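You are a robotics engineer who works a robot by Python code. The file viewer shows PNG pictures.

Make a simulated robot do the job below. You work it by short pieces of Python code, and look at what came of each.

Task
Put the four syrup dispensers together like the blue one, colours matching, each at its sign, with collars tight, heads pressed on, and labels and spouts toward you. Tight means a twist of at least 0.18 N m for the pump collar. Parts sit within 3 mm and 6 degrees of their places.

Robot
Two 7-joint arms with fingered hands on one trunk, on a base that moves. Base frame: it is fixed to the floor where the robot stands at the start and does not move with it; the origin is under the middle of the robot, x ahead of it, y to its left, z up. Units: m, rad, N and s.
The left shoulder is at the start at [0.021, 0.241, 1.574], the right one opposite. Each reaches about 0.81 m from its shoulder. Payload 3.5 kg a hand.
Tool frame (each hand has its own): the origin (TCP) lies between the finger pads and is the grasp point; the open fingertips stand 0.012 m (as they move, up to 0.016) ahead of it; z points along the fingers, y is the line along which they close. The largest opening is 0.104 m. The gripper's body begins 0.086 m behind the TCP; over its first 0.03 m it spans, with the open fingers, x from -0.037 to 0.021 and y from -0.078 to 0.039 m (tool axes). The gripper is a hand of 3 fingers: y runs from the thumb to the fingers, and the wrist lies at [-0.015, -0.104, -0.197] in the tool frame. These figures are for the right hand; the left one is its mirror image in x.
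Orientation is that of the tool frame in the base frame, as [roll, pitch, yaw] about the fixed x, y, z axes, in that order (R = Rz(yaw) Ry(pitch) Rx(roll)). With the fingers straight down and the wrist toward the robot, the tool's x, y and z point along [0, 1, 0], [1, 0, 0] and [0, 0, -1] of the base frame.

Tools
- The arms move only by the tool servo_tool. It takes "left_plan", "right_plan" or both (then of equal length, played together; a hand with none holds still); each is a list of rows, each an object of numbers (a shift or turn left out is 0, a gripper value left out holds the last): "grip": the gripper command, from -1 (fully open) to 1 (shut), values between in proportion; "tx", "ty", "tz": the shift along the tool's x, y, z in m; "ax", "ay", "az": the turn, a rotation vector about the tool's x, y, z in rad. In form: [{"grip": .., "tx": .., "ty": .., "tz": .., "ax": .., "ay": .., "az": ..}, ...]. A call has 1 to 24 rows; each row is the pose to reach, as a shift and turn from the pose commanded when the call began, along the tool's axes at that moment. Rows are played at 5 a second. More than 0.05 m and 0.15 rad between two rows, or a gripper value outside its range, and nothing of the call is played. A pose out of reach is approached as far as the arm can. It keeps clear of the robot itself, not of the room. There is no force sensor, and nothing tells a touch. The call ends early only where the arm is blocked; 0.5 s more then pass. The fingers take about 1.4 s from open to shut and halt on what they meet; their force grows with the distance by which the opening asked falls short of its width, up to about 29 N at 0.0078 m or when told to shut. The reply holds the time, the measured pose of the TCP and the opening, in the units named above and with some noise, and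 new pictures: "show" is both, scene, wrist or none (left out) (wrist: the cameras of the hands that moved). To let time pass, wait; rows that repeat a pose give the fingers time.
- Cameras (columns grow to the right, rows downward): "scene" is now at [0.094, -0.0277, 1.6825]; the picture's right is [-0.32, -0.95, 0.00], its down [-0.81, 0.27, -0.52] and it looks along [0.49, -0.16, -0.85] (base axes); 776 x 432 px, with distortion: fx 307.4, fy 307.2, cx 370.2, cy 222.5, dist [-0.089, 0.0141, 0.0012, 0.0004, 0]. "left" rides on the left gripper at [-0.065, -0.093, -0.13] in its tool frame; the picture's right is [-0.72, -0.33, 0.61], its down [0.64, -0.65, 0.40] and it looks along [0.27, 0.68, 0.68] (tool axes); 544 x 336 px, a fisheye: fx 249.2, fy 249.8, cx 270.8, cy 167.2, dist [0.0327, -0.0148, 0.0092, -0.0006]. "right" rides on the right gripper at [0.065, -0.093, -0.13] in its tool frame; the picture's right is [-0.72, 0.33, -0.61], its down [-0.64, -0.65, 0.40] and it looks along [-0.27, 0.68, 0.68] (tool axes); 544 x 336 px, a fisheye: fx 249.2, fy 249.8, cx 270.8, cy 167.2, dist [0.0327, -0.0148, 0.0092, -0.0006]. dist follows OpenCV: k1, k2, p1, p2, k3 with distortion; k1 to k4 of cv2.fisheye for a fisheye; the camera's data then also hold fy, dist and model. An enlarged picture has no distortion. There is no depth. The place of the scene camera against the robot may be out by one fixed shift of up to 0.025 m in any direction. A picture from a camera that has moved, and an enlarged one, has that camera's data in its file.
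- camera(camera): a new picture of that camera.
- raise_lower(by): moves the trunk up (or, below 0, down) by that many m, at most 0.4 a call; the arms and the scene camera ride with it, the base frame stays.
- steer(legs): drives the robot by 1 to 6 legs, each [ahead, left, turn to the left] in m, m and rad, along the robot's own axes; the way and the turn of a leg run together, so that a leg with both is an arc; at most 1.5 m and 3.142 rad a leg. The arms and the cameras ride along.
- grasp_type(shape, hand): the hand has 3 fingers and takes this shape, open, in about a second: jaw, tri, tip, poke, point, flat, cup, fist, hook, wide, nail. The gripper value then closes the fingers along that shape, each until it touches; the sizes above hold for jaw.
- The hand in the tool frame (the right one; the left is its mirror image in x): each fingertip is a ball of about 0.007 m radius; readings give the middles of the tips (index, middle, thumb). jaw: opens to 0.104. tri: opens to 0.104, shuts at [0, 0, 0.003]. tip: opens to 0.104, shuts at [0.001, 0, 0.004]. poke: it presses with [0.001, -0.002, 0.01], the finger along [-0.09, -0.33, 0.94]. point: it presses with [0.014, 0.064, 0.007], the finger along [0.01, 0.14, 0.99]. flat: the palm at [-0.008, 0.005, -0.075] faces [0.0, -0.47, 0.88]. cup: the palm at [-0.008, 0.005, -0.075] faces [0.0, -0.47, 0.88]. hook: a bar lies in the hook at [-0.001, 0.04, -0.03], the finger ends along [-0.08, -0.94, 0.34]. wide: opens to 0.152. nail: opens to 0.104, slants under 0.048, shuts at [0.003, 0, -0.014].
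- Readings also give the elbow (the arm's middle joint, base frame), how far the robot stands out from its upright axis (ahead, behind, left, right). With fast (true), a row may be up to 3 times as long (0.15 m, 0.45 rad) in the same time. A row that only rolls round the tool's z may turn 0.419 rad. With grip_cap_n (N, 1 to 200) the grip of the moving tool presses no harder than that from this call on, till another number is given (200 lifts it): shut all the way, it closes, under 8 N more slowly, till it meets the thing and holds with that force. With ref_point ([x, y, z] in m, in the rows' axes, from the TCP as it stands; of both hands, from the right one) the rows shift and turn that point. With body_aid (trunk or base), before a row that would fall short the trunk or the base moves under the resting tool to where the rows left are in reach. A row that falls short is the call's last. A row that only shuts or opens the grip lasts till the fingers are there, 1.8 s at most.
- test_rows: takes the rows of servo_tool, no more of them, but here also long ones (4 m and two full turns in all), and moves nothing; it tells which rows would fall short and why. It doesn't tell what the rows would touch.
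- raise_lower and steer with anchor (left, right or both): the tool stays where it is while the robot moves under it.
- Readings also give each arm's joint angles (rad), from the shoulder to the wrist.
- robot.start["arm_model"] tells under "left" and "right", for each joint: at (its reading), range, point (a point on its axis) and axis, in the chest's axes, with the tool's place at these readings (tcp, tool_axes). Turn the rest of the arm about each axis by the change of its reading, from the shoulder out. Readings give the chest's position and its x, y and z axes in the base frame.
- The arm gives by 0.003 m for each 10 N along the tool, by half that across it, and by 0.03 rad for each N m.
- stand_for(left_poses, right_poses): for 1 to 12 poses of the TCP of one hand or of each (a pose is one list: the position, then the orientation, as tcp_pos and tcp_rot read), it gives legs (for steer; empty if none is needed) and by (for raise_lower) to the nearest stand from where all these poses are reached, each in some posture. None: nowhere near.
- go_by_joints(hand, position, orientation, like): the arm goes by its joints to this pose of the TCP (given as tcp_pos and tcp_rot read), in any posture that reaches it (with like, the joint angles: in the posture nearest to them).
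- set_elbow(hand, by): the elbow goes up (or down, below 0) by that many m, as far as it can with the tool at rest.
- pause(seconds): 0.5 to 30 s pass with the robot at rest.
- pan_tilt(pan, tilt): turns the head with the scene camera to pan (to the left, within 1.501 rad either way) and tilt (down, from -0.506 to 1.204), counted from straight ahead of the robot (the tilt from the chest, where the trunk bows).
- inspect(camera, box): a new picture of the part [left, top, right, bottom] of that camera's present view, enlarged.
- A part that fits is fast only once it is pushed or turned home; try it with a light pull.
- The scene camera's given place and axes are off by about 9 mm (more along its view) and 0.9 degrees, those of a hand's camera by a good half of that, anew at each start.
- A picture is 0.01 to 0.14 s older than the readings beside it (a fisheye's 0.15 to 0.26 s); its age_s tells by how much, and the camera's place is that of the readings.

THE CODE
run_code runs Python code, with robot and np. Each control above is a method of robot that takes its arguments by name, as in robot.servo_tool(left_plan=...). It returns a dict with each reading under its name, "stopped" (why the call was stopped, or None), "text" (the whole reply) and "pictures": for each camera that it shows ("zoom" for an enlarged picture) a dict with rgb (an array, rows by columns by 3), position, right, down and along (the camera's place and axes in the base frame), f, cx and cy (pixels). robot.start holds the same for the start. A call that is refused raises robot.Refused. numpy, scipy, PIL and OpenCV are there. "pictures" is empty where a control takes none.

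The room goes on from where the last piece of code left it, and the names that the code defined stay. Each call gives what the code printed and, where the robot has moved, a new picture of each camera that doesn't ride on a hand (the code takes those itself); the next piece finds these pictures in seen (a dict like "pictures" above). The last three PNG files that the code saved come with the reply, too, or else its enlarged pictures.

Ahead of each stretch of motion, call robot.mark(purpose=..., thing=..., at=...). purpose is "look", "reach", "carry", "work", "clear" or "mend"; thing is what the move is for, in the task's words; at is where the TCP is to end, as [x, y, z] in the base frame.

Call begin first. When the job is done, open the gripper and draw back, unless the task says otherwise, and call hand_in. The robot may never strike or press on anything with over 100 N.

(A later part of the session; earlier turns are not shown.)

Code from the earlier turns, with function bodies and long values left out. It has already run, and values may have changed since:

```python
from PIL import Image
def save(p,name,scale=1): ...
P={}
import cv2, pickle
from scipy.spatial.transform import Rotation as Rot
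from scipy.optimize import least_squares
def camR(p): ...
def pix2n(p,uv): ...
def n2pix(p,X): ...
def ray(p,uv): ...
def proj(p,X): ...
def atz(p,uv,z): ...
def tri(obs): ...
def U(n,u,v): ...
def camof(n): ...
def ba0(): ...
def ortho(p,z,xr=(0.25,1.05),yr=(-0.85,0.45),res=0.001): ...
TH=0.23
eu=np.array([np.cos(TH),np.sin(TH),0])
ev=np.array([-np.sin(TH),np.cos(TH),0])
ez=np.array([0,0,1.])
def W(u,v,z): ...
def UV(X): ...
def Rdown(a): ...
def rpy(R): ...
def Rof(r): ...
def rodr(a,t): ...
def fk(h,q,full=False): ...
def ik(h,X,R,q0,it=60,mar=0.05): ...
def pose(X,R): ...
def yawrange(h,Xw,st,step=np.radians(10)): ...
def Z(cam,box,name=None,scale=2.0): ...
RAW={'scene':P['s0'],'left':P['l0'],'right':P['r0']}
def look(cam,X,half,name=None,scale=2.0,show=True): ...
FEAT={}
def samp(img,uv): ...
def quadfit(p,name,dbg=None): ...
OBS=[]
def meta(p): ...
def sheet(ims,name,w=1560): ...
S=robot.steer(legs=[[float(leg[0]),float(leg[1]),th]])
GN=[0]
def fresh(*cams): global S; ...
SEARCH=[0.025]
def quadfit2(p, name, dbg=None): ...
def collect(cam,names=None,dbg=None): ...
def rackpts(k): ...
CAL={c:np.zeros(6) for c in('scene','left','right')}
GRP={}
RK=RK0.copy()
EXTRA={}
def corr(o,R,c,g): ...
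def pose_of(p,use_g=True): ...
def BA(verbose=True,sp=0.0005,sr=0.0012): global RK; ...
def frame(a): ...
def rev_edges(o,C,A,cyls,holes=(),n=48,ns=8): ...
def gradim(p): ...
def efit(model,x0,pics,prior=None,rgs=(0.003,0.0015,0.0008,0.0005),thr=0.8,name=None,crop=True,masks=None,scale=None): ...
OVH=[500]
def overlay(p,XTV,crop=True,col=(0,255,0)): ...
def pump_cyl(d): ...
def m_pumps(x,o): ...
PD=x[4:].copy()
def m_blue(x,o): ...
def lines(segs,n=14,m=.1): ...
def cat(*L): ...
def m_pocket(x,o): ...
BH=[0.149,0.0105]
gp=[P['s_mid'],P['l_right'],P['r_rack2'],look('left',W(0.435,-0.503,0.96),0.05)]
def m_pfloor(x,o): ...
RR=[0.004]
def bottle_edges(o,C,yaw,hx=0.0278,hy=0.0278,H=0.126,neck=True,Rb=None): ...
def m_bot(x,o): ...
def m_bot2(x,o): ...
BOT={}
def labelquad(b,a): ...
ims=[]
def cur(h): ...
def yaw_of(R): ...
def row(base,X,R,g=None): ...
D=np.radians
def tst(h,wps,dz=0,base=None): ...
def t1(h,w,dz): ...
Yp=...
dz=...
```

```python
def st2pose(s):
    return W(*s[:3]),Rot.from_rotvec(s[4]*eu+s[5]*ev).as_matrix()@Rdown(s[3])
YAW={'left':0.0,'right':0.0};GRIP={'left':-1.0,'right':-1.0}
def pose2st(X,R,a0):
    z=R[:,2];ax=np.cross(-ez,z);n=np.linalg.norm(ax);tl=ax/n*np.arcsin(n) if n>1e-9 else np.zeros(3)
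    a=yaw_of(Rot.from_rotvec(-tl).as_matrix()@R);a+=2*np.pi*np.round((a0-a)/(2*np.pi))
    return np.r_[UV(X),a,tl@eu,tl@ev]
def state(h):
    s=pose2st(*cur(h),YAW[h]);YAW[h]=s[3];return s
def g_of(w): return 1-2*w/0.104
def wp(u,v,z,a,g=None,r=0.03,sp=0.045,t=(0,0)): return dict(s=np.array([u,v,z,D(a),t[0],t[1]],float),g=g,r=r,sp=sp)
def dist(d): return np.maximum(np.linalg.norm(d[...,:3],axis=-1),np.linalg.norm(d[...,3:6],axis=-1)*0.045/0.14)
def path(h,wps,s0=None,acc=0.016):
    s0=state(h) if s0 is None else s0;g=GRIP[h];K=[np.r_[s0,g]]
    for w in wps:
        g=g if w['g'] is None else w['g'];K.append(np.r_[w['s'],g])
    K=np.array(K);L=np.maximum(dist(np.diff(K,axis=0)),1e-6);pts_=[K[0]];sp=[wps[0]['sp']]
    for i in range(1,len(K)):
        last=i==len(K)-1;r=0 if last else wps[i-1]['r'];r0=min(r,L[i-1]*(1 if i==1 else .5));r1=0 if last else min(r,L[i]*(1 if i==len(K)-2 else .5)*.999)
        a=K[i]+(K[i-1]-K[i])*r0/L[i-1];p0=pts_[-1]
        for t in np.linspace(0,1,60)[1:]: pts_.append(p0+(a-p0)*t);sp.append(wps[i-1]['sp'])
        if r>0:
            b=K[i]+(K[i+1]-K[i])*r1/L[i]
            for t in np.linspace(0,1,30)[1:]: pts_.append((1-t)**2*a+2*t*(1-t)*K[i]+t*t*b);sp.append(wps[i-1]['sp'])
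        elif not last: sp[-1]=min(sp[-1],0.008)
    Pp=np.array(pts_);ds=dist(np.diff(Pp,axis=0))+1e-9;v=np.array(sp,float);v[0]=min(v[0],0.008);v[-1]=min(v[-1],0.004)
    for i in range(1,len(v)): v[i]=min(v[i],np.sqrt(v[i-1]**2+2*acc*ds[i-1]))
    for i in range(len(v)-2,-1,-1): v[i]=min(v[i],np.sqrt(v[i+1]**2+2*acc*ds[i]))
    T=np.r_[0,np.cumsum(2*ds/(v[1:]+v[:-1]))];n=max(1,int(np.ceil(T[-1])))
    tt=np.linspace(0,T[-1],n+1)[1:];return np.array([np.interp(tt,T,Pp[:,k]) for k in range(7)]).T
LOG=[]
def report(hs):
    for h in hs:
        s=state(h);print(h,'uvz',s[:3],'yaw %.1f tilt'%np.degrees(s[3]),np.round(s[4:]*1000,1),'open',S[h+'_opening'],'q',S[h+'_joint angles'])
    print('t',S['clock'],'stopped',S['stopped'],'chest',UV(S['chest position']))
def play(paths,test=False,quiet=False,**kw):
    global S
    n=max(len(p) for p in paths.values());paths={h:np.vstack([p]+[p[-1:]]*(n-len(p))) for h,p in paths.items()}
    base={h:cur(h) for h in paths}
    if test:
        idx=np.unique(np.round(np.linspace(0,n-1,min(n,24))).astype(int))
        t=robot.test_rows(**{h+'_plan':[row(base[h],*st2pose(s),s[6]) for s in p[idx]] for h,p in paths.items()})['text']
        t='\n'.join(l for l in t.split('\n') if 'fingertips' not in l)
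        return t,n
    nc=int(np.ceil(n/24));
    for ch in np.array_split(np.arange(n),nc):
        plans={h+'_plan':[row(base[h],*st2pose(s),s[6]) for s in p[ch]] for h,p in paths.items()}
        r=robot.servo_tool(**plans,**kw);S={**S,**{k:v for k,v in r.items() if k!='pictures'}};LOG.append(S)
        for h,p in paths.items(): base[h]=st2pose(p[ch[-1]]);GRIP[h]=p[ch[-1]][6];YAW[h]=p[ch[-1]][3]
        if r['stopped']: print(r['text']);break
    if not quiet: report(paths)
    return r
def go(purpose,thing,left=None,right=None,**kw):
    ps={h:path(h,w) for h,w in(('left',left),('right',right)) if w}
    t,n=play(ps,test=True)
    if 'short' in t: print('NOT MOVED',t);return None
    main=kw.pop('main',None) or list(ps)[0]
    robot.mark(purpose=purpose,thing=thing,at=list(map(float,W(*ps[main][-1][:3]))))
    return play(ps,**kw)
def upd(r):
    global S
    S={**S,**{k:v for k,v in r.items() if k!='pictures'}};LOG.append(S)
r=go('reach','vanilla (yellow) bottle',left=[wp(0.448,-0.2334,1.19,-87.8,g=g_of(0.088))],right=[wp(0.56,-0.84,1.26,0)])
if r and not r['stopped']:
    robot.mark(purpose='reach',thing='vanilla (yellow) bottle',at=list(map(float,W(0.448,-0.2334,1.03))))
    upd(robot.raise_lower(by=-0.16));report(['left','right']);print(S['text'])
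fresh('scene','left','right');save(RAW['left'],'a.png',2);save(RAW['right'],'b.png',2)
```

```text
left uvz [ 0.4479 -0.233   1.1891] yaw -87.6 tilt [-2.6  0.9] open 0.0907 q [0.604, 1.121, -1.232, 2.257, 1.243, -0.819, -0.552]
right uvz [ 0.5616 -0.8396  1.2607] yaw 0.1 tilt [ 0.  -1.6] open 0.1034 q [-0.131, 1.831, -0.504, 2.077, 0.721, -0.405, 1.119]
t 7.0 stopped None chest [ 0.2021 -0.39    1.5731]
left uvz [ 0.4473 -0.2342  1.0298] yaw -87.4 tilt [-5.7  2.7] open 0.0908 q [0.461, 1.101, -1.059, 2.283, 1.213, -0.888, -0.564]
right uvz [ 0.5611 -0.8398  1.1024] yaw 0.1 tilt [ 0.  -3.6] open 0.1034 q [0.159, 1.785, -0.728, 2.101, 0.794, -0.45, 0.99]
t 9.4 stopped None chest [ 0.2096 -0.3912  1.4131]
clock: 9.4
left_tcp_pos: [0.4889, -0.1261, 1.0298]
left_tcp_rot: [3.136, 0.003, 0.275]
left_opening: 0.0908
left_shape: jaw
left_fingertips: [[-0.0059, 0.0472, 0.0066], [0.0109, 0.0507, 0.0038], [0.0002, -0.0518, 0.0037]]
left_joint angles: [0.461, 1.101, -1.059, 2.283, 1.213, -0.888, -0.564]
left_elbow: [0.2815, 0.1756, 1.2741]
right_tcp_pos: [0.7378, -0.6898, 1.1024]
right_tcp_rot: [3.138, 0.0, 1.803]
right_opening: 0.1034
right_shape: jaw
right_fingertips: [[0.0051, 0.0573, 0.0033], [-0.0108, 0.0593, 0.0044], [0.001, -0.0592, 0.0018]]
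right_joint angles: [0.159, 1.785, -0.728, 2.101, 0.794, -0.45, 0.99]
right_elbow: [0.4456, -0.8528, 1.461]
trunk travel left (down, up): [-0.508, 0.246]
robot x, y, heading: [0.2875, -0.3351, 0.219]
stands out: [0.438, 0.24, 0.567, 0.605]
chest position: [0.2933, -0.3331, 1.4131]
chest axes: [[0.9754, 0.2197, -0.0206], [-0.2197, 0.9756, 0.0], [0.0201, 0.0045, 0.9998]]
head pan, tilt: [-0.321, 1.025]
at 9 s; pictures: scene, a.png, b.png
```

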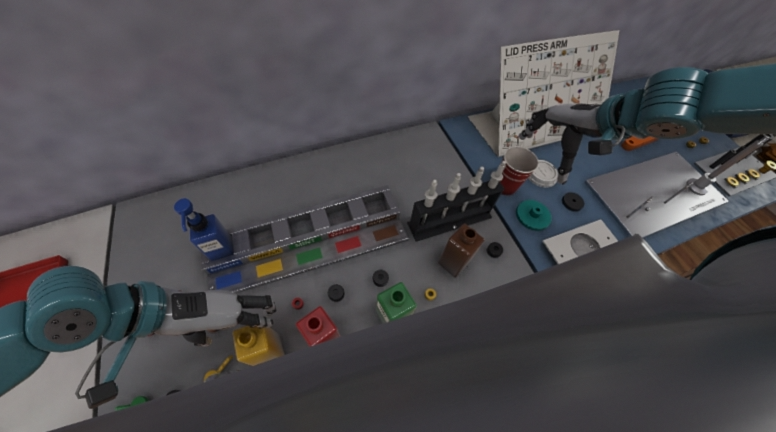

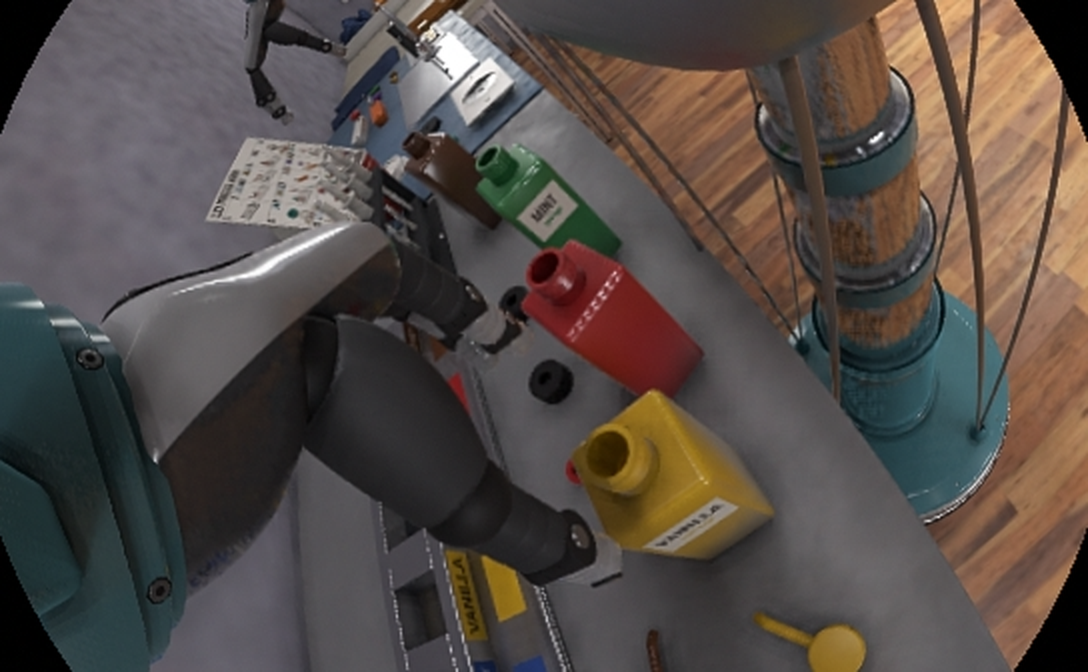

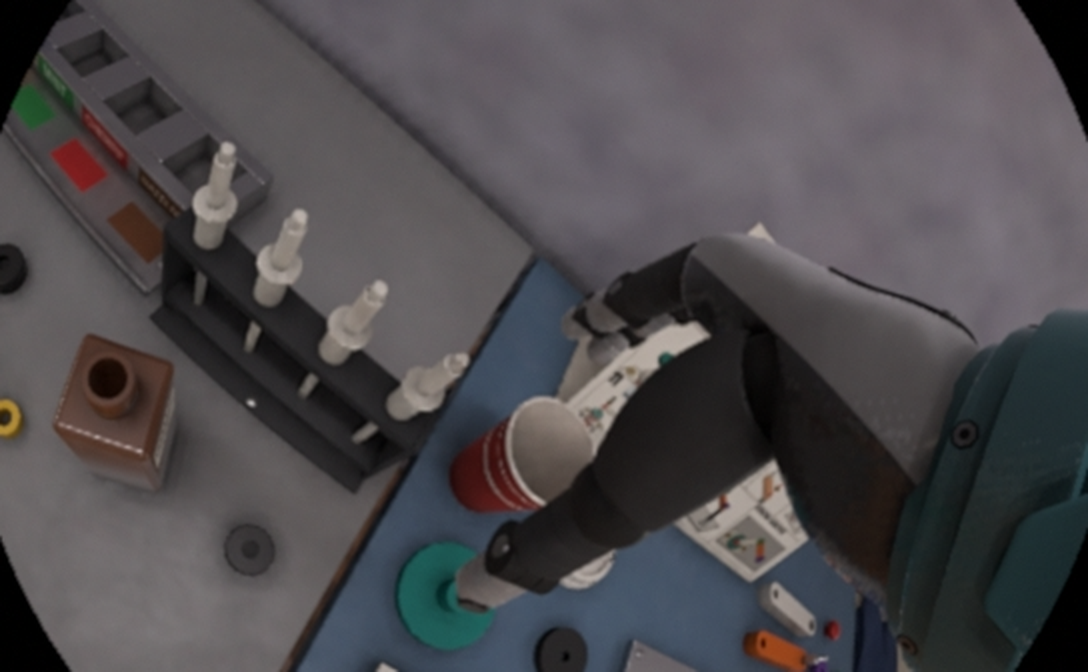

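```python
SEARCH[0]=0.008
for c in RAW: print(c,collect(c))
def m_mouth(X0_):
    return lambda x,o: rev_edges(o,X0_+x[0]*eu+x[1]*ev,ez,[(0.0138,-0.02,0,'t')],holes=[(0.0101,0)])
def m_pump1(X0_):
    return lambda x,o: rev_edges(o,X0_+x[0]*eu+x[1]*ev,ez,pump_cyl(PD)[:4])
def cobs(name,p,X,mk,ims=None,rg=0.003):
    if p is None: return
    m=mk(X);x=efit(m,[0,0],[p],prior=[.01,.01],rgs=(rg,rg/2,0.001,0.0005),name=ims)
    mt=meta(p);mt.pop('lg',None);OBS.append((name,mt,proj(p,X+x[0]*eu+x[1]*ev)[0]));return x
OVH[0]=260;ims=[]
MO={k:W(b[0],b[1],0.9858) for k,b in BOT.items()}
for k,ns in dict(Y=['l_right','r_rack1'],R=['l_right','s_mid','r_rack1'],G=['s_mid','l_right','r_rack2'],B=['s_pumps','r_rack2','l1_pumps','r1_bB']).items():
    for n in ns: cobs('mouth'+k,P[n],MO[k],m_mouth,ims,0.002)
cobs('mouthG',gp[3],MO['G'],m_mouth,ims,0.002)
for k,cs in dict(Y=['left','scene'],R=['left','scene'],G=['left','scene'],B=['left','scene','right']).items():
    for c in cs: print(k,c,cobs('mouth'+k,look(c,MO[k],0.03),MO[k],m_mouth,ims))
PU=[W(0.6197,-0.6514-0.0549*i,0.986) for i in range(4)]
for i in range(4):
    for n in('l1_pumps','r1_pumps','s0_pumps'): cobs('pump%d'%i,P[n],PU[i],m_pump1,None,0.0015)
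    for c in('right','scene'): print(i,c,cobs('pump%d'%i,look(c,PU[i],0.055),PU[i],m_pump1,ims if i in(0,3) else None))
sheet(ims,'f1.png')
s=BA(2)
```

```text
scene ['patch0', 'sign0', 'patch1', 'sign1', 'patch2', 'sign2', 'patch3', 'sign3', 'patch4', 'sign4', 'label0']
left ['sign1']
right ['patch2', 'patch3', 'sign3']
Y left [-0.0008 -0.0018]
Y scene [ 0.0012 -0.0009]
R left [-0.0025 -0.001 ]
R scene [-0.0029 -0.0004]
G left [-0.0027 -0.0004]
G scene [0.0005 0.0002]
B left [-0.0031  0.0029]
B scene [ 0.0003 -0.0003]
B right [-0.0007 -0.    ]
0 right [-0.0009  0.0001]
0 scene [-0.0028 -0.0005]
1 right [-0.0007  0.0003]
1 scene [-0.0027 -0.0009]
2 right [-0.0005  0.0003]
2 scene [-0.0028 -0.0009]
3 right [-0.0004  0.0004]
3 scene [-0.0028 -0.001 ]
rms 0.4045608874275524 rack [ 0.63   -0.3641  0.2305  0.0982  0.8399  0.0601  0.0299  0.0298  0.8664  0.8425  0.0801  0.0473  0.1964  0.0421  0.9477  0.9114 -0.0002] sd [0.7644 0.7944 1.7852 0.155  2.3402]
scene [-11.5  17.5  -6.5 -11.5   2.   -3. ] sd [1.7 2.1 2.1 2.2 2.  1.9]
left [ 6.3 -0.7 -4.1  4.8  7.7  0.4] sd [1.5 1.2 1.6 1.7 1.9 1.5]
right [-2.7 -1.7 -2.8 -0.3 -6.2 -4.8] sd [1.6 1.4 1.7 1.9 1.5 1.7]
('left', 'g0') [ 0.2  0.1 -0.  -0.8 -0.5  0.6]
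('left', 'g1') [-0.2 -0.4 -0.6 -1.2  0.8 -0.6]
('left', 'g2') [ 0.1  0.1  0.6 -0.1 -1.6 -0.2]
('right', 'g0') [-0.2 -0.1 -0.1 -1.   0.8  0.2]
('right', 'g1') [ 0.1  0.4  0.1  0.6 -0.2  0.7]
('right', 'g2') [ 0.  -0.2  0.   0.6 -0.2 -0.7]
('scene', 'g0') [-0.2  0.   0.1 -0.2  0.5 -0.1]
('scene', 'g2') [ 0.2  0.  -0.1  0.3 -0.3  0.1]
at 9 s; pictures: f1.png
```

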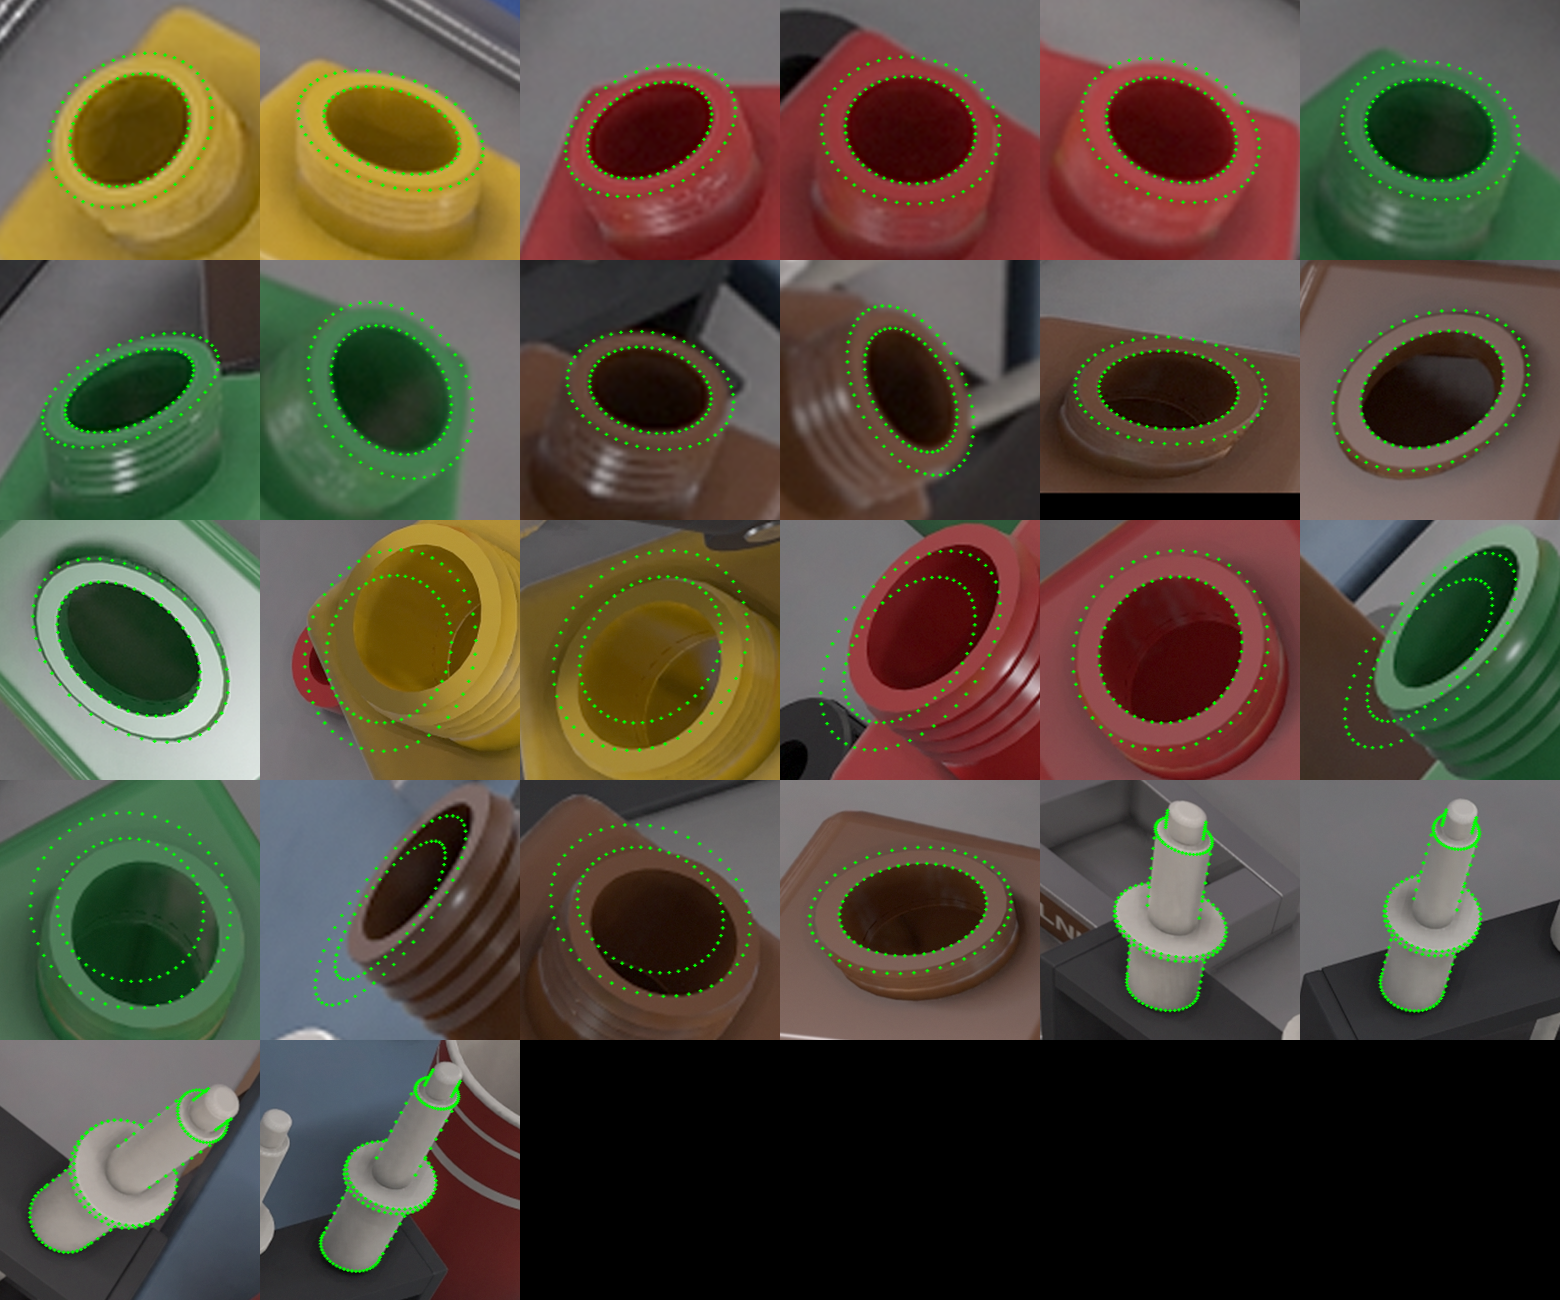

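```python
OBS[:]=[o for o in OBS if not(o[0].startswith('mouth') and o[1]['grp']=='g2')]
def coarse(model,x0,pics,rg=0.006,step=0.0005,dims=(0,1)):
    x0=np.array(x0,float);g=np.arange(-rg,rg+1e-9,step);C=np.stack(np.meshgrid(*[g]*len(dims),indexing='ij'),-1).reshape(-1,len(dims));tot=np.zeros(len(C))
    for p in pics:
        o,R=pose_of(p);X,T,vis=model(x0,o);uv=n2pix(p,(X-o)@R);tt=n2pix(p,(X+T*1e-4-o)@R)-uv;tt/=np.linalg.norm(tt,axis=1)[:,None]+1e-12;nn=np.c_[tt[:,1],-tt[:,0]]
        J=[]
        for d in dims:
            x=x0.copy();x[d]+=1e-3;J.append((n2pix(p,(model(x,o)[0]-o)@R)-uv)/1e-3)
        ppm=p['f']/np.median(((X-o)@R)[:,2]);sg=max(1.0,step*ppm*0.5);im=cv2.GaussianBlur(gradim(p),(0,0),sg);gy,gx=np.gradient(im,axis=(0,1))
        Q=(uv[None]+np.einsum('cd,dnk->cnk',C,np.array(J)))[:,vis];n=nn[vis];H,Wd=im.shape[:2]
        ok=(Q[...,0]>2)&(Q[...,1]>2)&(Q[...,0]<Wd-3)&(Q[...,1]<H-3);ii=np.clip(np.round(Q[...,1]).astype(int),0,H-1);jj=np.clip(np.round(Q[...,0]).astype(int),0,Wd-1)
        if p.get('mask') is not None: ok&=~p['mask'][ii,jj]
        gn=np.linalg.norm(gx[ii,jj]*n[None,:,0:1]+gy[ii,jj]*n[None,:,1:2],axis=-1)*sg;gt=np.linalg.norm(-gx[ii,jj]*n[None,:,1:2]+gy[ii,jj]*n[None,:,0:1],axis=-1)*sg
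        tot+=(np.tanh(np.maximum(gn-gt,0)/4)*ok).sum(1)
    x=x0.copy();x[list(dims)]+=C[tot.argmax()];return x
def m_mouth(X0_):
    return lambda x,o: rev_edges(o,X0_+x[0]*eu+x[1]*ev,ez,[(0.0132,-0.02,0,'t')],holes=[(0.0100,0)])
def cobs(name,p,X,mk,ims=None,rg=0.006):
    if p is None: return
    m=mk(X);x=coarse(m,[0,0],[p],rg);x=efit(m,x,[p],prior=[.01,.01],rgs=(0.001,0.0006,0.0004),name=ims)
    mt=meta(p);mt.pop('lg',None);OBS.append((name,mt,proj(p,X+x[0]*eu+x[1]*ev)[0]));return x
ims=[]
for k,cs in dict(Y=['left','scene'],R=['left','scene'],G=['left','scene'],B=['left','scene','right']).items():
    for c in cs: print(k,c,cobs('mouth'+k,look(c,EXTRA['mouth'+k],0.03),EXTRA['mouth'+k],m_mouth,ims))
sheet(ims,'f1.png');s=BA(2)
for k in EXTRA: print(k,UV(EXTRA[k]))
```

```text
Y left [-0.006  -0.0016]
Y scene [-0.003   0.0009]
R left [-0.0045 -0.0017]
R scene [-0.0011  0.0006]
G left [-0.0042  0.0003]
G scene [-0.0007  0.0005]
B left [-0.0047  0.0014]
B scene [-0.0007  0.0001]
B right [0. 0.]
rms 0.2336847201349335 rack [ 0.6291 -0.3614  0.2292  0.0981  0.8415  0.06    0.0299  0.0297  0.8681  0.8443  0.08    0.047   0.1962  0.0421  0.9492  0.9131 -0.0001] sd [0.7201 0.6788 1.7386 0.1503 2.3174]
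scene [-13.3  19.5  -7.8 -10.2   1.6  -1.5] sd [1.4 1.8 2.  1.9 1.7 1.8]
left [ 4.8  3.1 -4.7  8.   6.7 -0.4] sd [1.5 1.1 1.6 1.5 1.6 1.5]
right [-5.6 -2.3 -5.5  1.1 -4.3 -2.7] sd [1.5 1.3 1.6 1.8 1.4 1.7]
('left', 'g0') [ 0.3 -0.1 -0.   0.1 -0.5  0. ]
('left', 'g1') [-0.3 -0.4 -0.1 -0.4  0.7 -1. ]
('left', 'g2') [ 0.3  0.1  0.1 -0.4  0.   0.7]
('right', 'g0') [-0.3 -0.1 -0.3 -1.2  0.9 -0.1]
('right', 'g1') [ 0.   0.4  0.2  0.7 -0.2  0.8]
('right', 'g2') [ 0.1 -0.   0.1  0.8 -0.3 -0.6]
('scene', 'g0') [-0.2  0.   0.1 -0.3  0.7 -0.3]
('scene', 'g2') [ 0.2  0.1 -0.1  0.4 -0.4  0.3]
mouthB [ 0.5021 -0.6842  0.9852]
mouthG [ 0.4301 -0.5008  0.9857]
mouthR [ 0.4315 -0.348   0.9861]
mouthY [ 0.4433 -0.2309  0.9866]
pump0 [ 0.6144 -0.6492  0.9857]
pump1 [ 0.6142 -0.7042  0.9862]
pump2 [ 0.6141 -0.7591  0.9863]
pump3 [ 0.6139 -0.8138  0.9865]
at 9 s; pictures: f1.png
```

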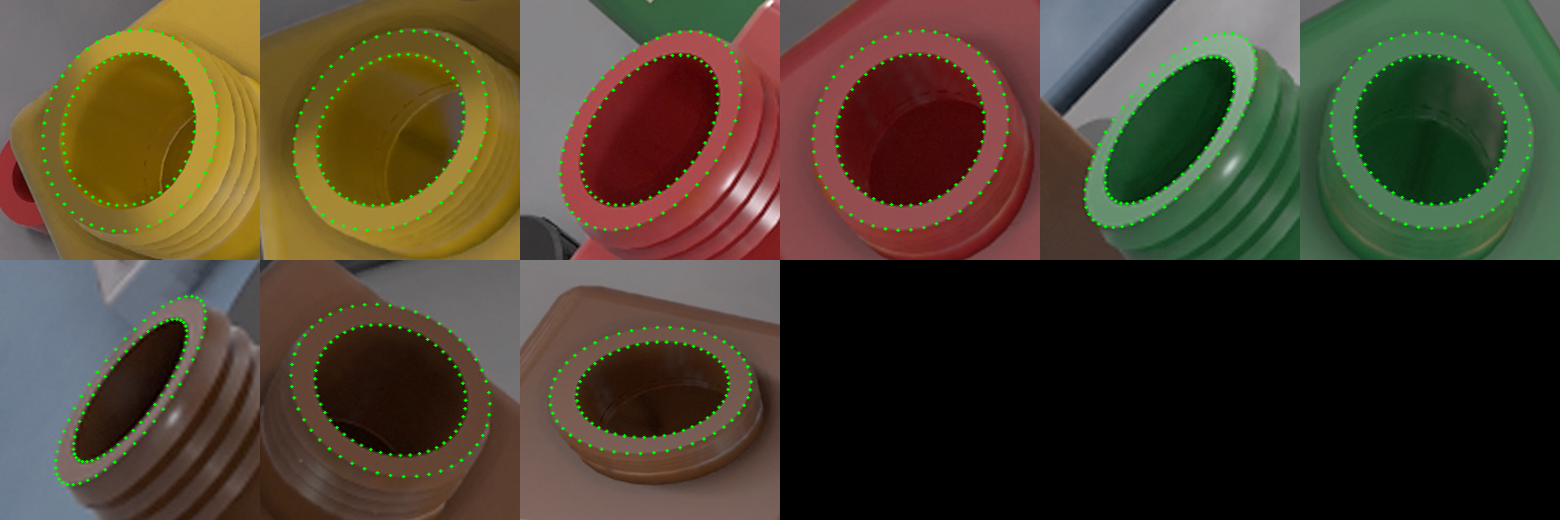

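```python
def balls(o,cs,r=0.007):
    Y=[]
    for c in cs:
        e1,e2,a=frame(o-c);tt=np.linspace(0,6.28,40)[:,None];Y.append(c+r*(np.cos(tt)*e1+np.sin(tt)*e2))
    Y=np.vstack(Y);return Y,Y,np.ones(len(Y),bool)
def tipsW(h):
    X,R=cur(h);return [X+R@np.array(t) for t in S[h+'_fingertips']]
OVH[0]=390;ims=[]
for c,h in[('left','right'),('scene','right'),('scene','left'),('left','left'),('right','right')]:
    T=tipsW(h)
    for cs in(T[:2],T[2:]):
        p=look(c,np.mean(cs,0),0.028)
        if p is None: continue
        if c==h: p['grp']=None
        ims.append(overlay(p,balls(pose_of(p)[0],cs),False))
sheet(ims,'f1.png')
```

```text
at 9 s; pictures: f1.png
```

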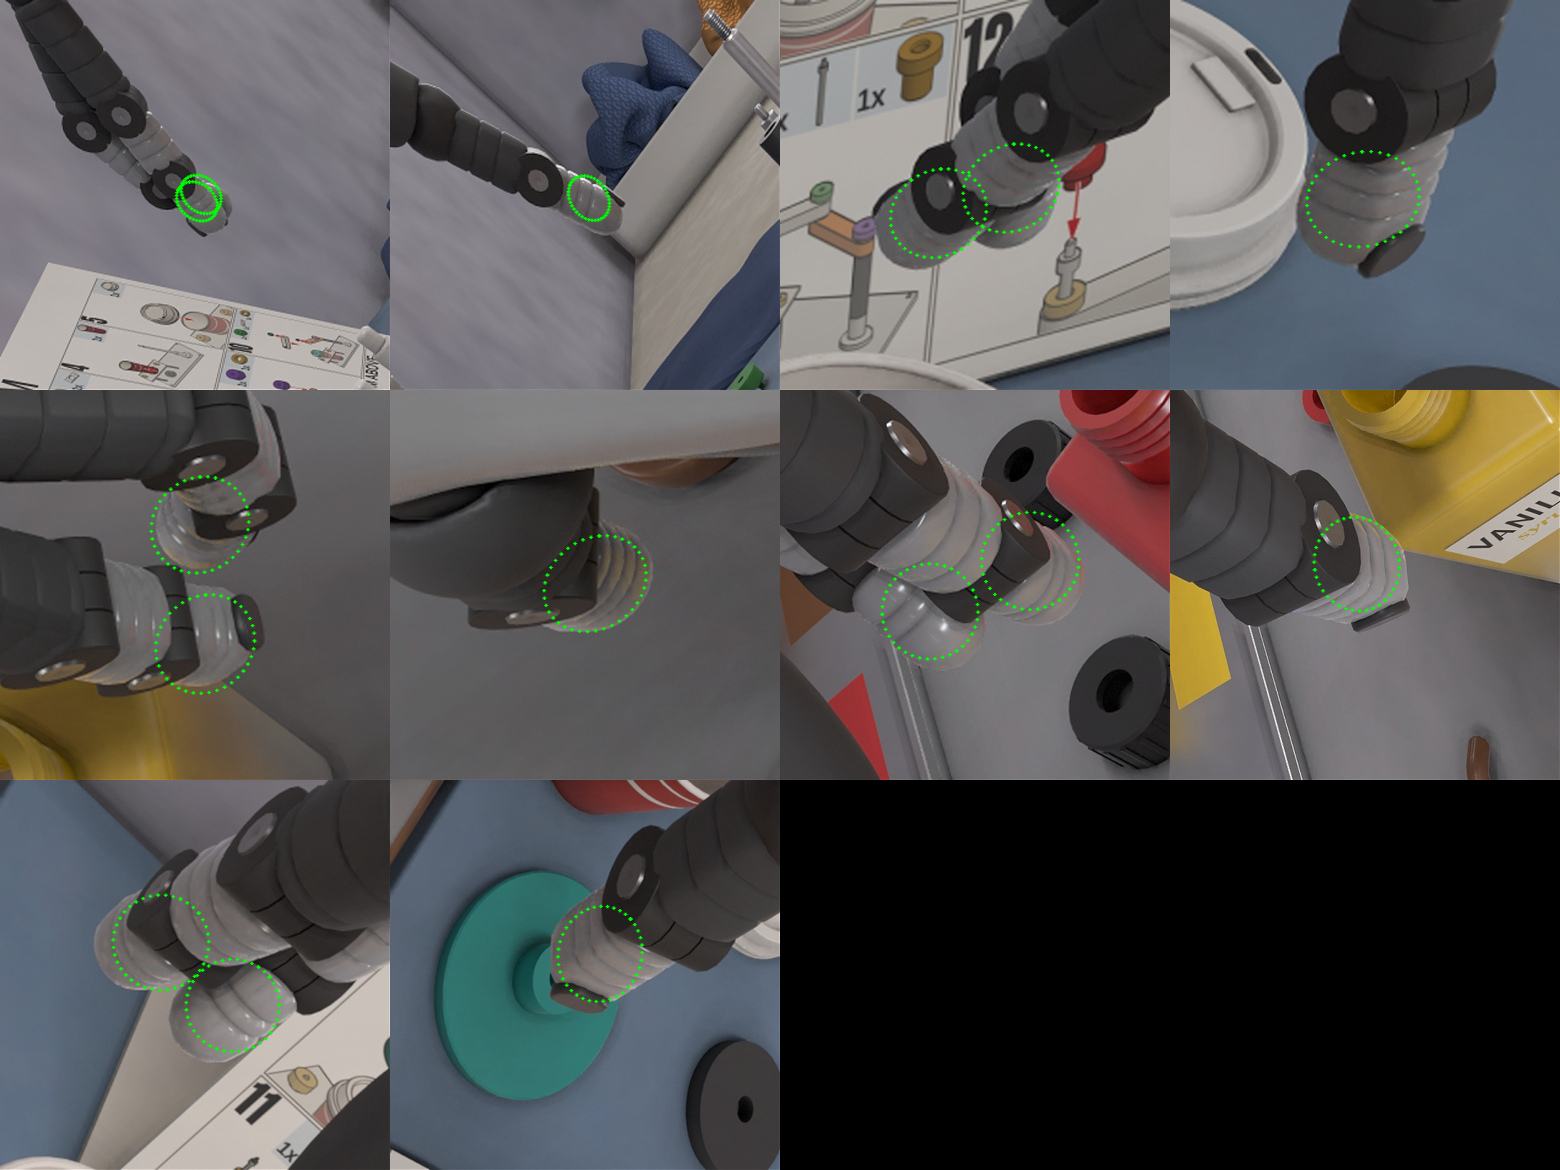

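```python
ZP=[0.8465]
def BA(verbose=True,sp=0.0005,sr=0.0012):
    global RK
    gs=sorted({(m['cam'],m['grp']) for n,m,uv in OBS});gi={g:i for i,g in enumerate(gs)};cn=['scene','left','right']
    ex=sorted({n for n,m,uv in OBS if n.split('_')[0] not in FEAT})
    gm={};Dn=[];G=[];N=[]
    for n,m,uv in OBS:
        g=(m['cam'],m['grp']);gm[g]=(np.array(m['position']),camR(m));Dn.append(pix2n(m,uv)[0]);G.append(gi[g]);N.append(n)
    Dn=np.array(Dn);G=np.array(G);nk=len(RK);ng=len(gs)
    for n in ex:
        if n not in EXTRA: EXTRA[n]=tri([(m,uv) for k,m,uv in OBS if k==n])[0]
    alln=[n+'_%d'%j for n in FEAT for j in range(4)]+ex;NI=np.array([alln.index(n) for n in N])
    O0=np.array([gm[g][0] for g in gs]);R0=np.array([gm[g][1] for g in gs]);CI=np.array([cn.index(g[0]) for g in gs])
    def f(x):
        k=x[:nk];c=x[nk:nk+18].reshape(3,6);gg=x[nk+18:nk+18+6*ng].reshape(-1,6);E=x[nk+18+6*ng:].reshape(-1,3)
        F=rackpts(k);X=np.vstack([F[n] for n in FEAT]+[E])[NI]
        o=O0+np.einsum('gij,gj->gi',R0,c[CI,:3])+gg[:,:3];R=Rot.from_rotvec(gg[:,3:]).as_matrix()@R0@Rot.from_rotvec(c[CI,3:]).as_matrix()
        v=np.einsum('ni,nij->nj',X-o[G],R[G]);d=np.linalg.norm(v,axis=1)[:,None];v=v/d
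        e=(v-Dn)/np.hypot(0.0003,0.0001/d);e=e/np.sqrt(np.sqrt(1+(e**2).sum(1,keepdims=True)/2))
        return np.r_[e.ravel()*0.5,c[0,:3]/0.016,c[0,3:]/0.009,(c[1:,:3]/[0.004,0.004,0.008]).ravel(),c[1:,3:].ravel()/0.006,gg[:,:3].ravel()/sp,gg[:,3:].ravel()/sr,(k[4]-ZP[0])/0.0002]
    x0=np.r_[RK,np.ravel([CAL[c] for c in cn]),np.ravel([GRP.get(g,np.zeros(6)) for g in gs]),np.ravel([EXTRA[n] for n in ex])]
    s=least_squares(f,x0,x_scale=0.001,max_nfev=30);x=s.x
    RK=x[:nk];FEAT.update(rackpts(RK))
    for i,c in enumerate(cn): CAL[c]=x[nk+6*i:nk+6*i+6]
    for i,g in enumerate(gs): GRP[g]=x[nk+18+6*i:nk+24+6*i]
    for n,E in zip(ex,x[nk+18+6*ng:].reshape(-1,3)): EXTRA[n]=E
    if verbose:
        sd=np.sqrt(np.diag(np.linalg.pinv(s.jac.T@s.jac)))
        print('rms %.2f'%np.sqrt(np.mean((s.fun[:3*len(N)]*2)**2)),'rack',RK[:5],'sd',np.round(sd[:5]*1000,1))
        for i,c in enumerate(cn): print(c,np.round(CAL[c]*1000,1),'sd',np.round(sd[nk+6*i:nk+6*i+6]*1000,1))
        for g in gs:
            if verbose>1 or g[1]=='g%d'%GN[0]: print(g,np.round(GRP[g]*1000,1))
    return s
s=BA(1)
ims=[]
for c,h in[('left','right'),('scene','right'),('scene','left'),('left','left'),('right','right')]:
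    T=tipsW(h)
    for cs in(T[:2],T[2:]):
        p=look(c,np.mean(cs,0),0.024)
        if p is None: continue
        if c==h: p['grp']=None
        ims.append(overlay(p,balls(pose_of(p)[0],cs),c=='left' and h=='right'))
sheet(ims,'f1.png')
for k in EXTRA: print(k,UV(EXTRA[k]))
```

```text
rms 0.26 rack [ 0.6287 -0.3611  0.2283  0.0981  0.8465] sd [0.7 0.6 1.6 0.1 0.2]
scene [-13.2  17.9 -12.2  -9.8   1.3  -0.6] sd [1.1 1.2 1.3 1.6 1.4 1.7]
left [ 2.3  1.8 -8.4  9.   6.1  0.3] sd [0.7 0.8 0.9 1.4 1.4 1.4]
right [-3.6 -3.7 -9.5  1.2 -3.3 -1.8] sd [1.1 0.9 0.9 1.6 1.3 1.5]
('left', 'g2') [ 0.1  0.   0.2 -0.5  0.1  0.3]
('right', 'g2') [ 0.1 -0.1  0.2  0.8 -0.4 -0.6]
('scene', 'g2') [ 0.3  0.1 -0.1  0.4 -0.4  0.3]
mouthB [ 0.5013 -0.6838  0.9902]
mouthG [ 0.4295 -0.5005  0.9905]
mouthR [ 0.4312 -0.3476  0.9907]
mouthY [ 0.4431 -0.2304  0.9911]
pump0 [ 0.6136 -0.6489  0.9907]
pump1 [ 0.6133 -0.7038  0.9911]
pump2 [ 0.6132 -0.7587  0.9911]
pump3 [ 0.6129 -0.8135  0.9913]
at 9 s; pictures: f1.png
```

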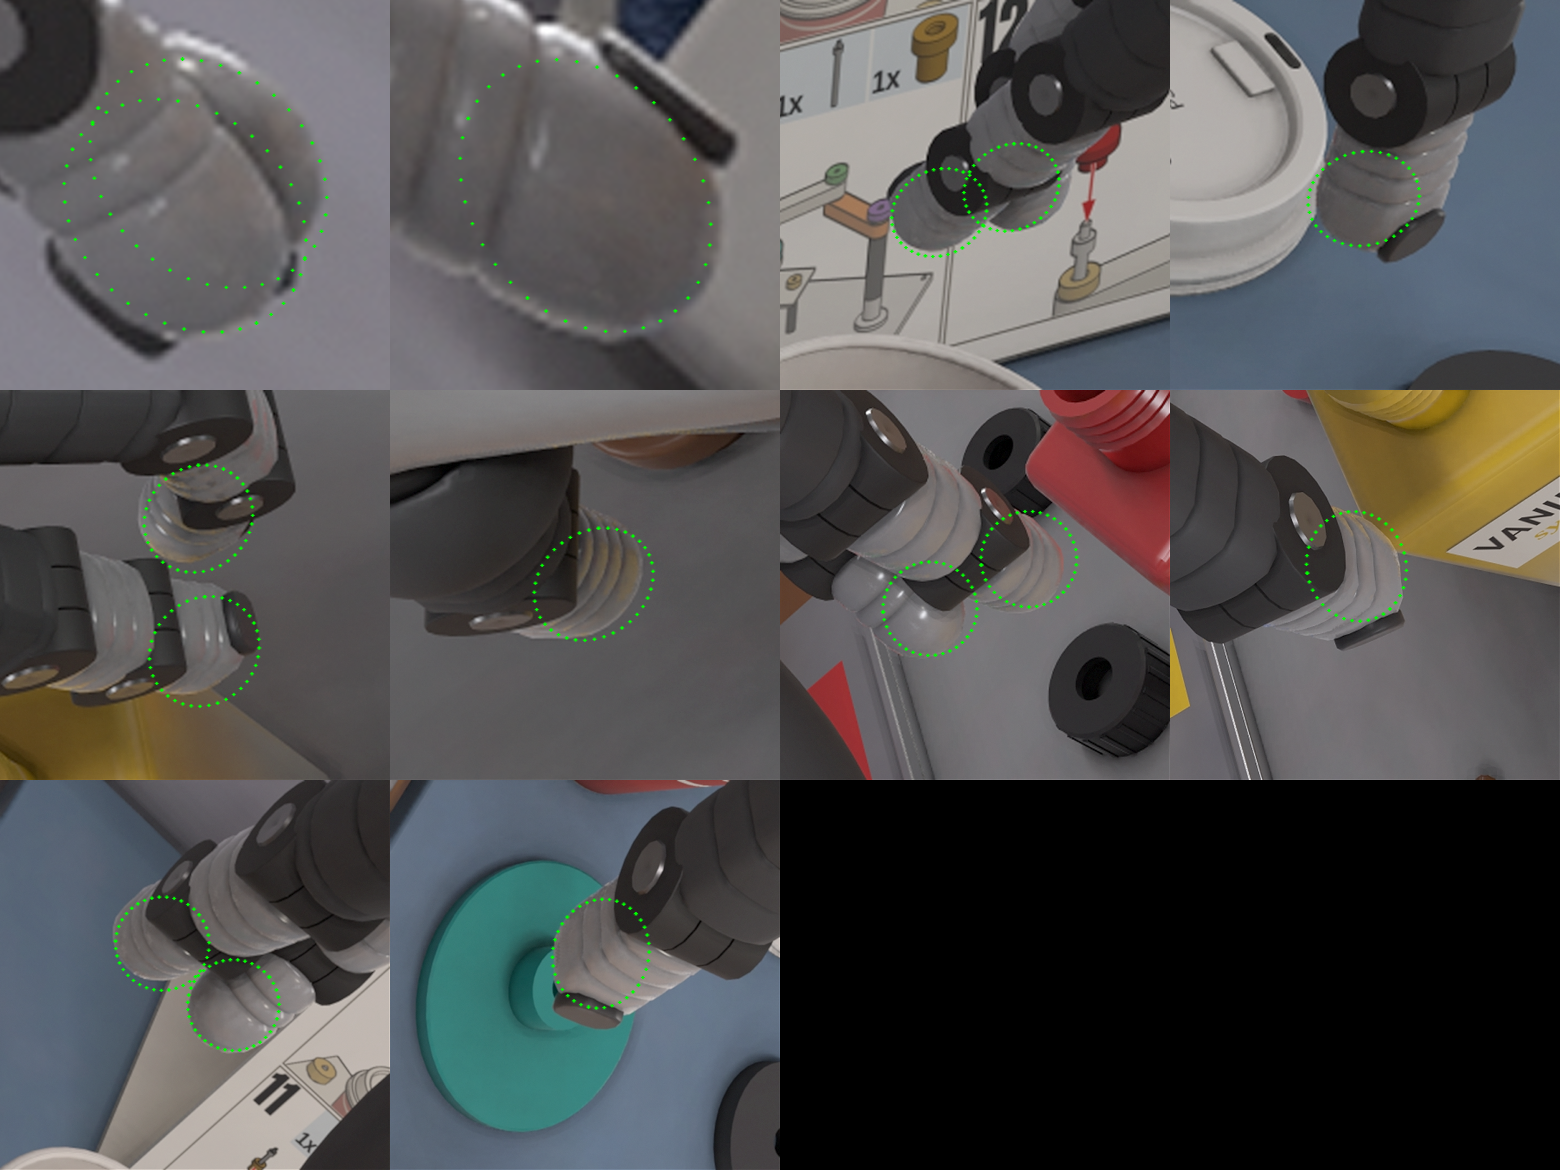

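```python
ZT=0.8422;RR[0]=0.0053;BH[:]=[0.1488,0.0100]
def m_bot2(x,o): return bottle_edges(o,W(x[0],x[1],x[2]),x[3]+TH,0.028,0.028,0.126)
ims=[]
for k,pl in[('Y',['l_right','r_rack1']),('R',['l_right','s_mid']),('G',['l_right','s_mid','r_rack2']),('B',['s_pumps','r1_bB'])]:
    m=UV(EXTRA['mouth'+k]);pics=[look('left',W(m[0],m[1],0.925),0.085)]+[P[n] for n in pl]
    x=efit(m_bot2,[m[0],m[1],ZT,BOT[k][3]],pics,prior=[.002,.002,.001,.3],rgs=(0.0015,0.001,0.0005),name=ims);print(k,x,np.degrees(x[3]));BOT[k]=x
sheet(ims[:4],'f1.png')
b=BOT['Y'];a=np.degrees(b[3])-180
r=go('reach','vanilla (yellow) bottle',left=[wp(b[0],b[1],1.0,a,sp=0.03),wp(b[0],b[1],0.953,a,sp=0.025)])
def grip(h,g,purpose=None,thing=None,**kw):
    if purpose: robot.mark(purpose=purpose,thing=thing,at=list(map(float,cur(h)[0])))
    upd(robot.servo_tool(**{h+'_plan':[dict(grip=float(g))]},**kw));GRIP[h]=g;report([h]);print(S[h+'_fingertips'])
if r and not r['stopped']: grip('left',1)
fresh('scene','left');save(RAW['left'],'a.png',2)
```

```text
Y [ 0.4432 -0.2303  0.8424  1.6118] 92.3480736797371
R [ 0.4312 -0.3476  0.842   1.8963] 108.65188760276972
G [ 0.4295 -0.5004  0.8417  1.7408] 99.73876840241763
B [ 0.5013 -0.6837  0.8413  2.0058] 114.92239891437073
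left uvz [ 0.4456 -0.2303  0.952 ] yaw -88.1 tilt [5.6 1.2] open 0.0908 q [0.37, 1.011, -1.134, 2.066, 1.159, -0.763, -0.724]
t 10.7 stopped None chest [ 0.2099 -0.391   1.413 ]
left uvz [ 0.4454 -0.23    0.9521] yaw -88.1 tilt [5.6 1.2] open 0.0614 q [0.37, 1.012, -1.134, 2.068, 1.159, -0.763, -0.723]
t 12.6 stopped None chest [ 0.2099 -0.391   1.413 ]
[[-0.0057, 0.0416, 0.0071], [0.0124, 0.0361, 0.0043], [-0.002, -0.029, 0.0028]]
at 13 s; pictures: scene, f1.png, a.png
```

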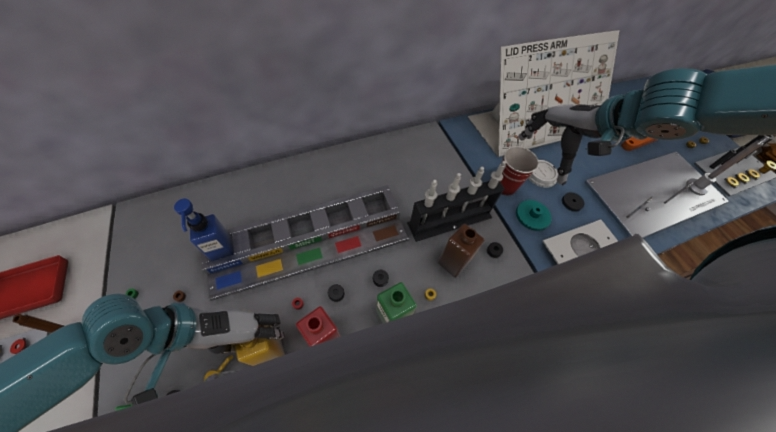

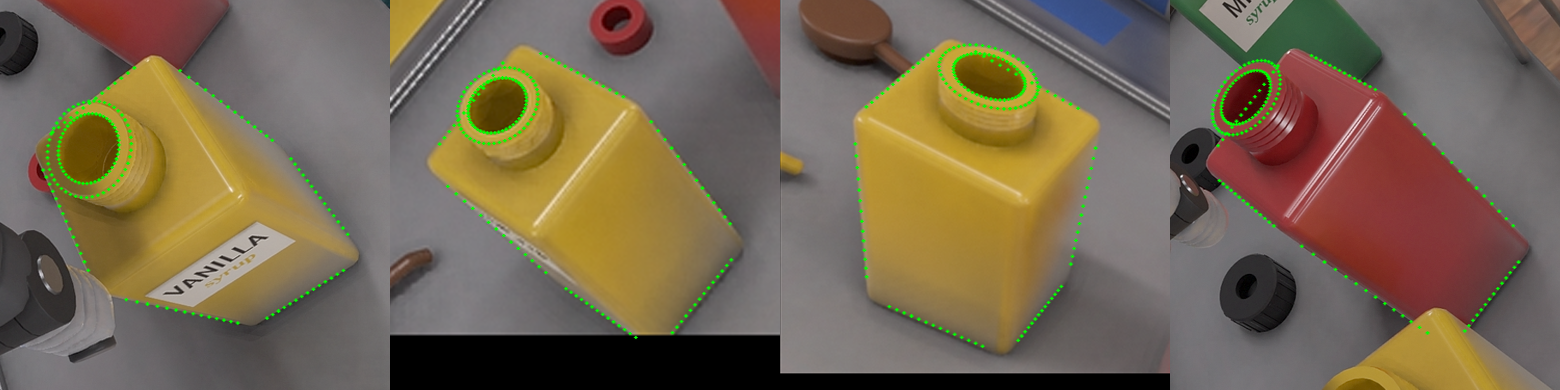

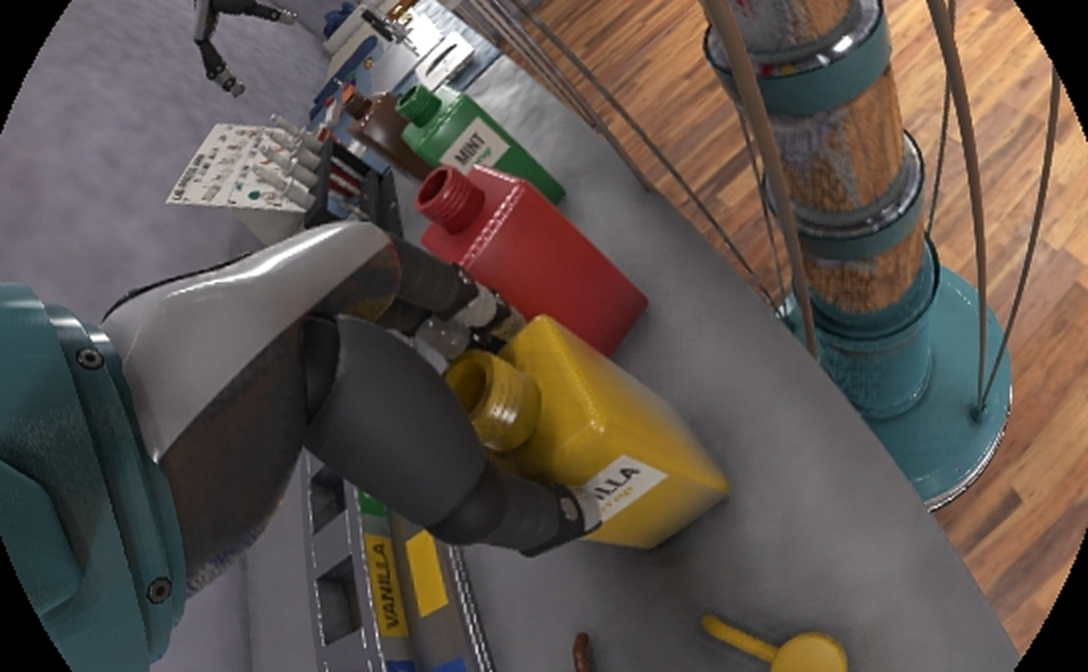

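```python
def Rbot(x): return Rot.from_rotvec(x[4]*eu+x[5]*ev).as_matrix()@Rot.from_euler('z',x[3]+TH).as_matrix()
def labelE(C,Rb):
    q=[C+Rb@np.array([0.0281,s*0.021,z]) for s,z in[(-1,0.1067-.004),(1,0.1067-.004),(1,0.0706-.004),(-1,0.0706-.004)]]
    return lines([(q[k],q[(k+1)%4]) for k in range(4)])
LZ=[0.103,0.067]
def m_bot6(x,o):
    # x: u,v,z of the point 0.11 above the bottom, label direction, tilts
    Rb=Rbot(x);C=W(*x[:3])-0.11*Rb[:,2]
    q=[C+Rb@np.array([0.0281,s*0.021,z]) for s,z in[(-1,LZ[0]),(1,LZ[0]),(1,LZ[1]),(-1,LZ[1])]]
    L=lines([(q[k],q[(k+1)%4]) for k in range(4)]);L=(L[0],L[1],L[2]&((o-q[0])@Rb[:,0]>0.02))
    return cat(bottle_edges(o,C,0,0.028,0.028,0.126,Rb=Rb),L)
print(RK[14]-ZT-0.004,RK[15]-ZT-0.004)
for k in 'RGB': cobs('mouth'+k,look('left',EXTRA['mouth'+k],0.03),EXTRA['mouth'+k],m_mouth,None,0.003)
print(collect('left'));s=BA(1)
pl=look('left',W(b[0],b[1],0.925),0.085);ps=look('scene',W(b[0],b[1],0.95),0.06)
OVH[0]=760
x=efit(m_bot6,[b[0],b[1]-0.003,ZT+0.11,b[3],0,0],[pl,ps],prior=[.005,.005,.003,.1,.1,.1],rgs=(0.004,0.003,0.002,0.001,0.0005),name='f1');print(x,np.degrees(x[3:]),efit.sd)
```

```text
0.10800256061592406 0.07190560435441062
['patch1', 'sign1']
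rms 0.29 rack [ 0.6286 -0.3611  0.2284  0.098   0.8465] sd [0.6 0.5 1.6 0.1 0.2]
scene [-13.3  17.8 -11.9  -9.9   1.3  -0.7] sd [1.1 1.2 1.2 1.5 1.4 1.6]
left [ 2.3  1.9 -8.   9.   6.5  0.3] sd [0.6 0.7 0.8 1.3 1.3 1.4]
right [-3.7 -3.9 -9.3  1.2 -3.5 -2. ] sd [1.  0.8 0.9 1.6 1.3 1.5]
('left', 'g3') [ 0.1 -0.  -0.3  0.3  0.4 -0.4]
[ 0.444  -0.2308  0.9514  1.6114 -0.0007  0.0027] [92.3247 -0.0389  0.1557] [0.0001 0.0001 0.0001 0.0033 0.0015 0.0013]
at 13 s; pictures: f1.png
```

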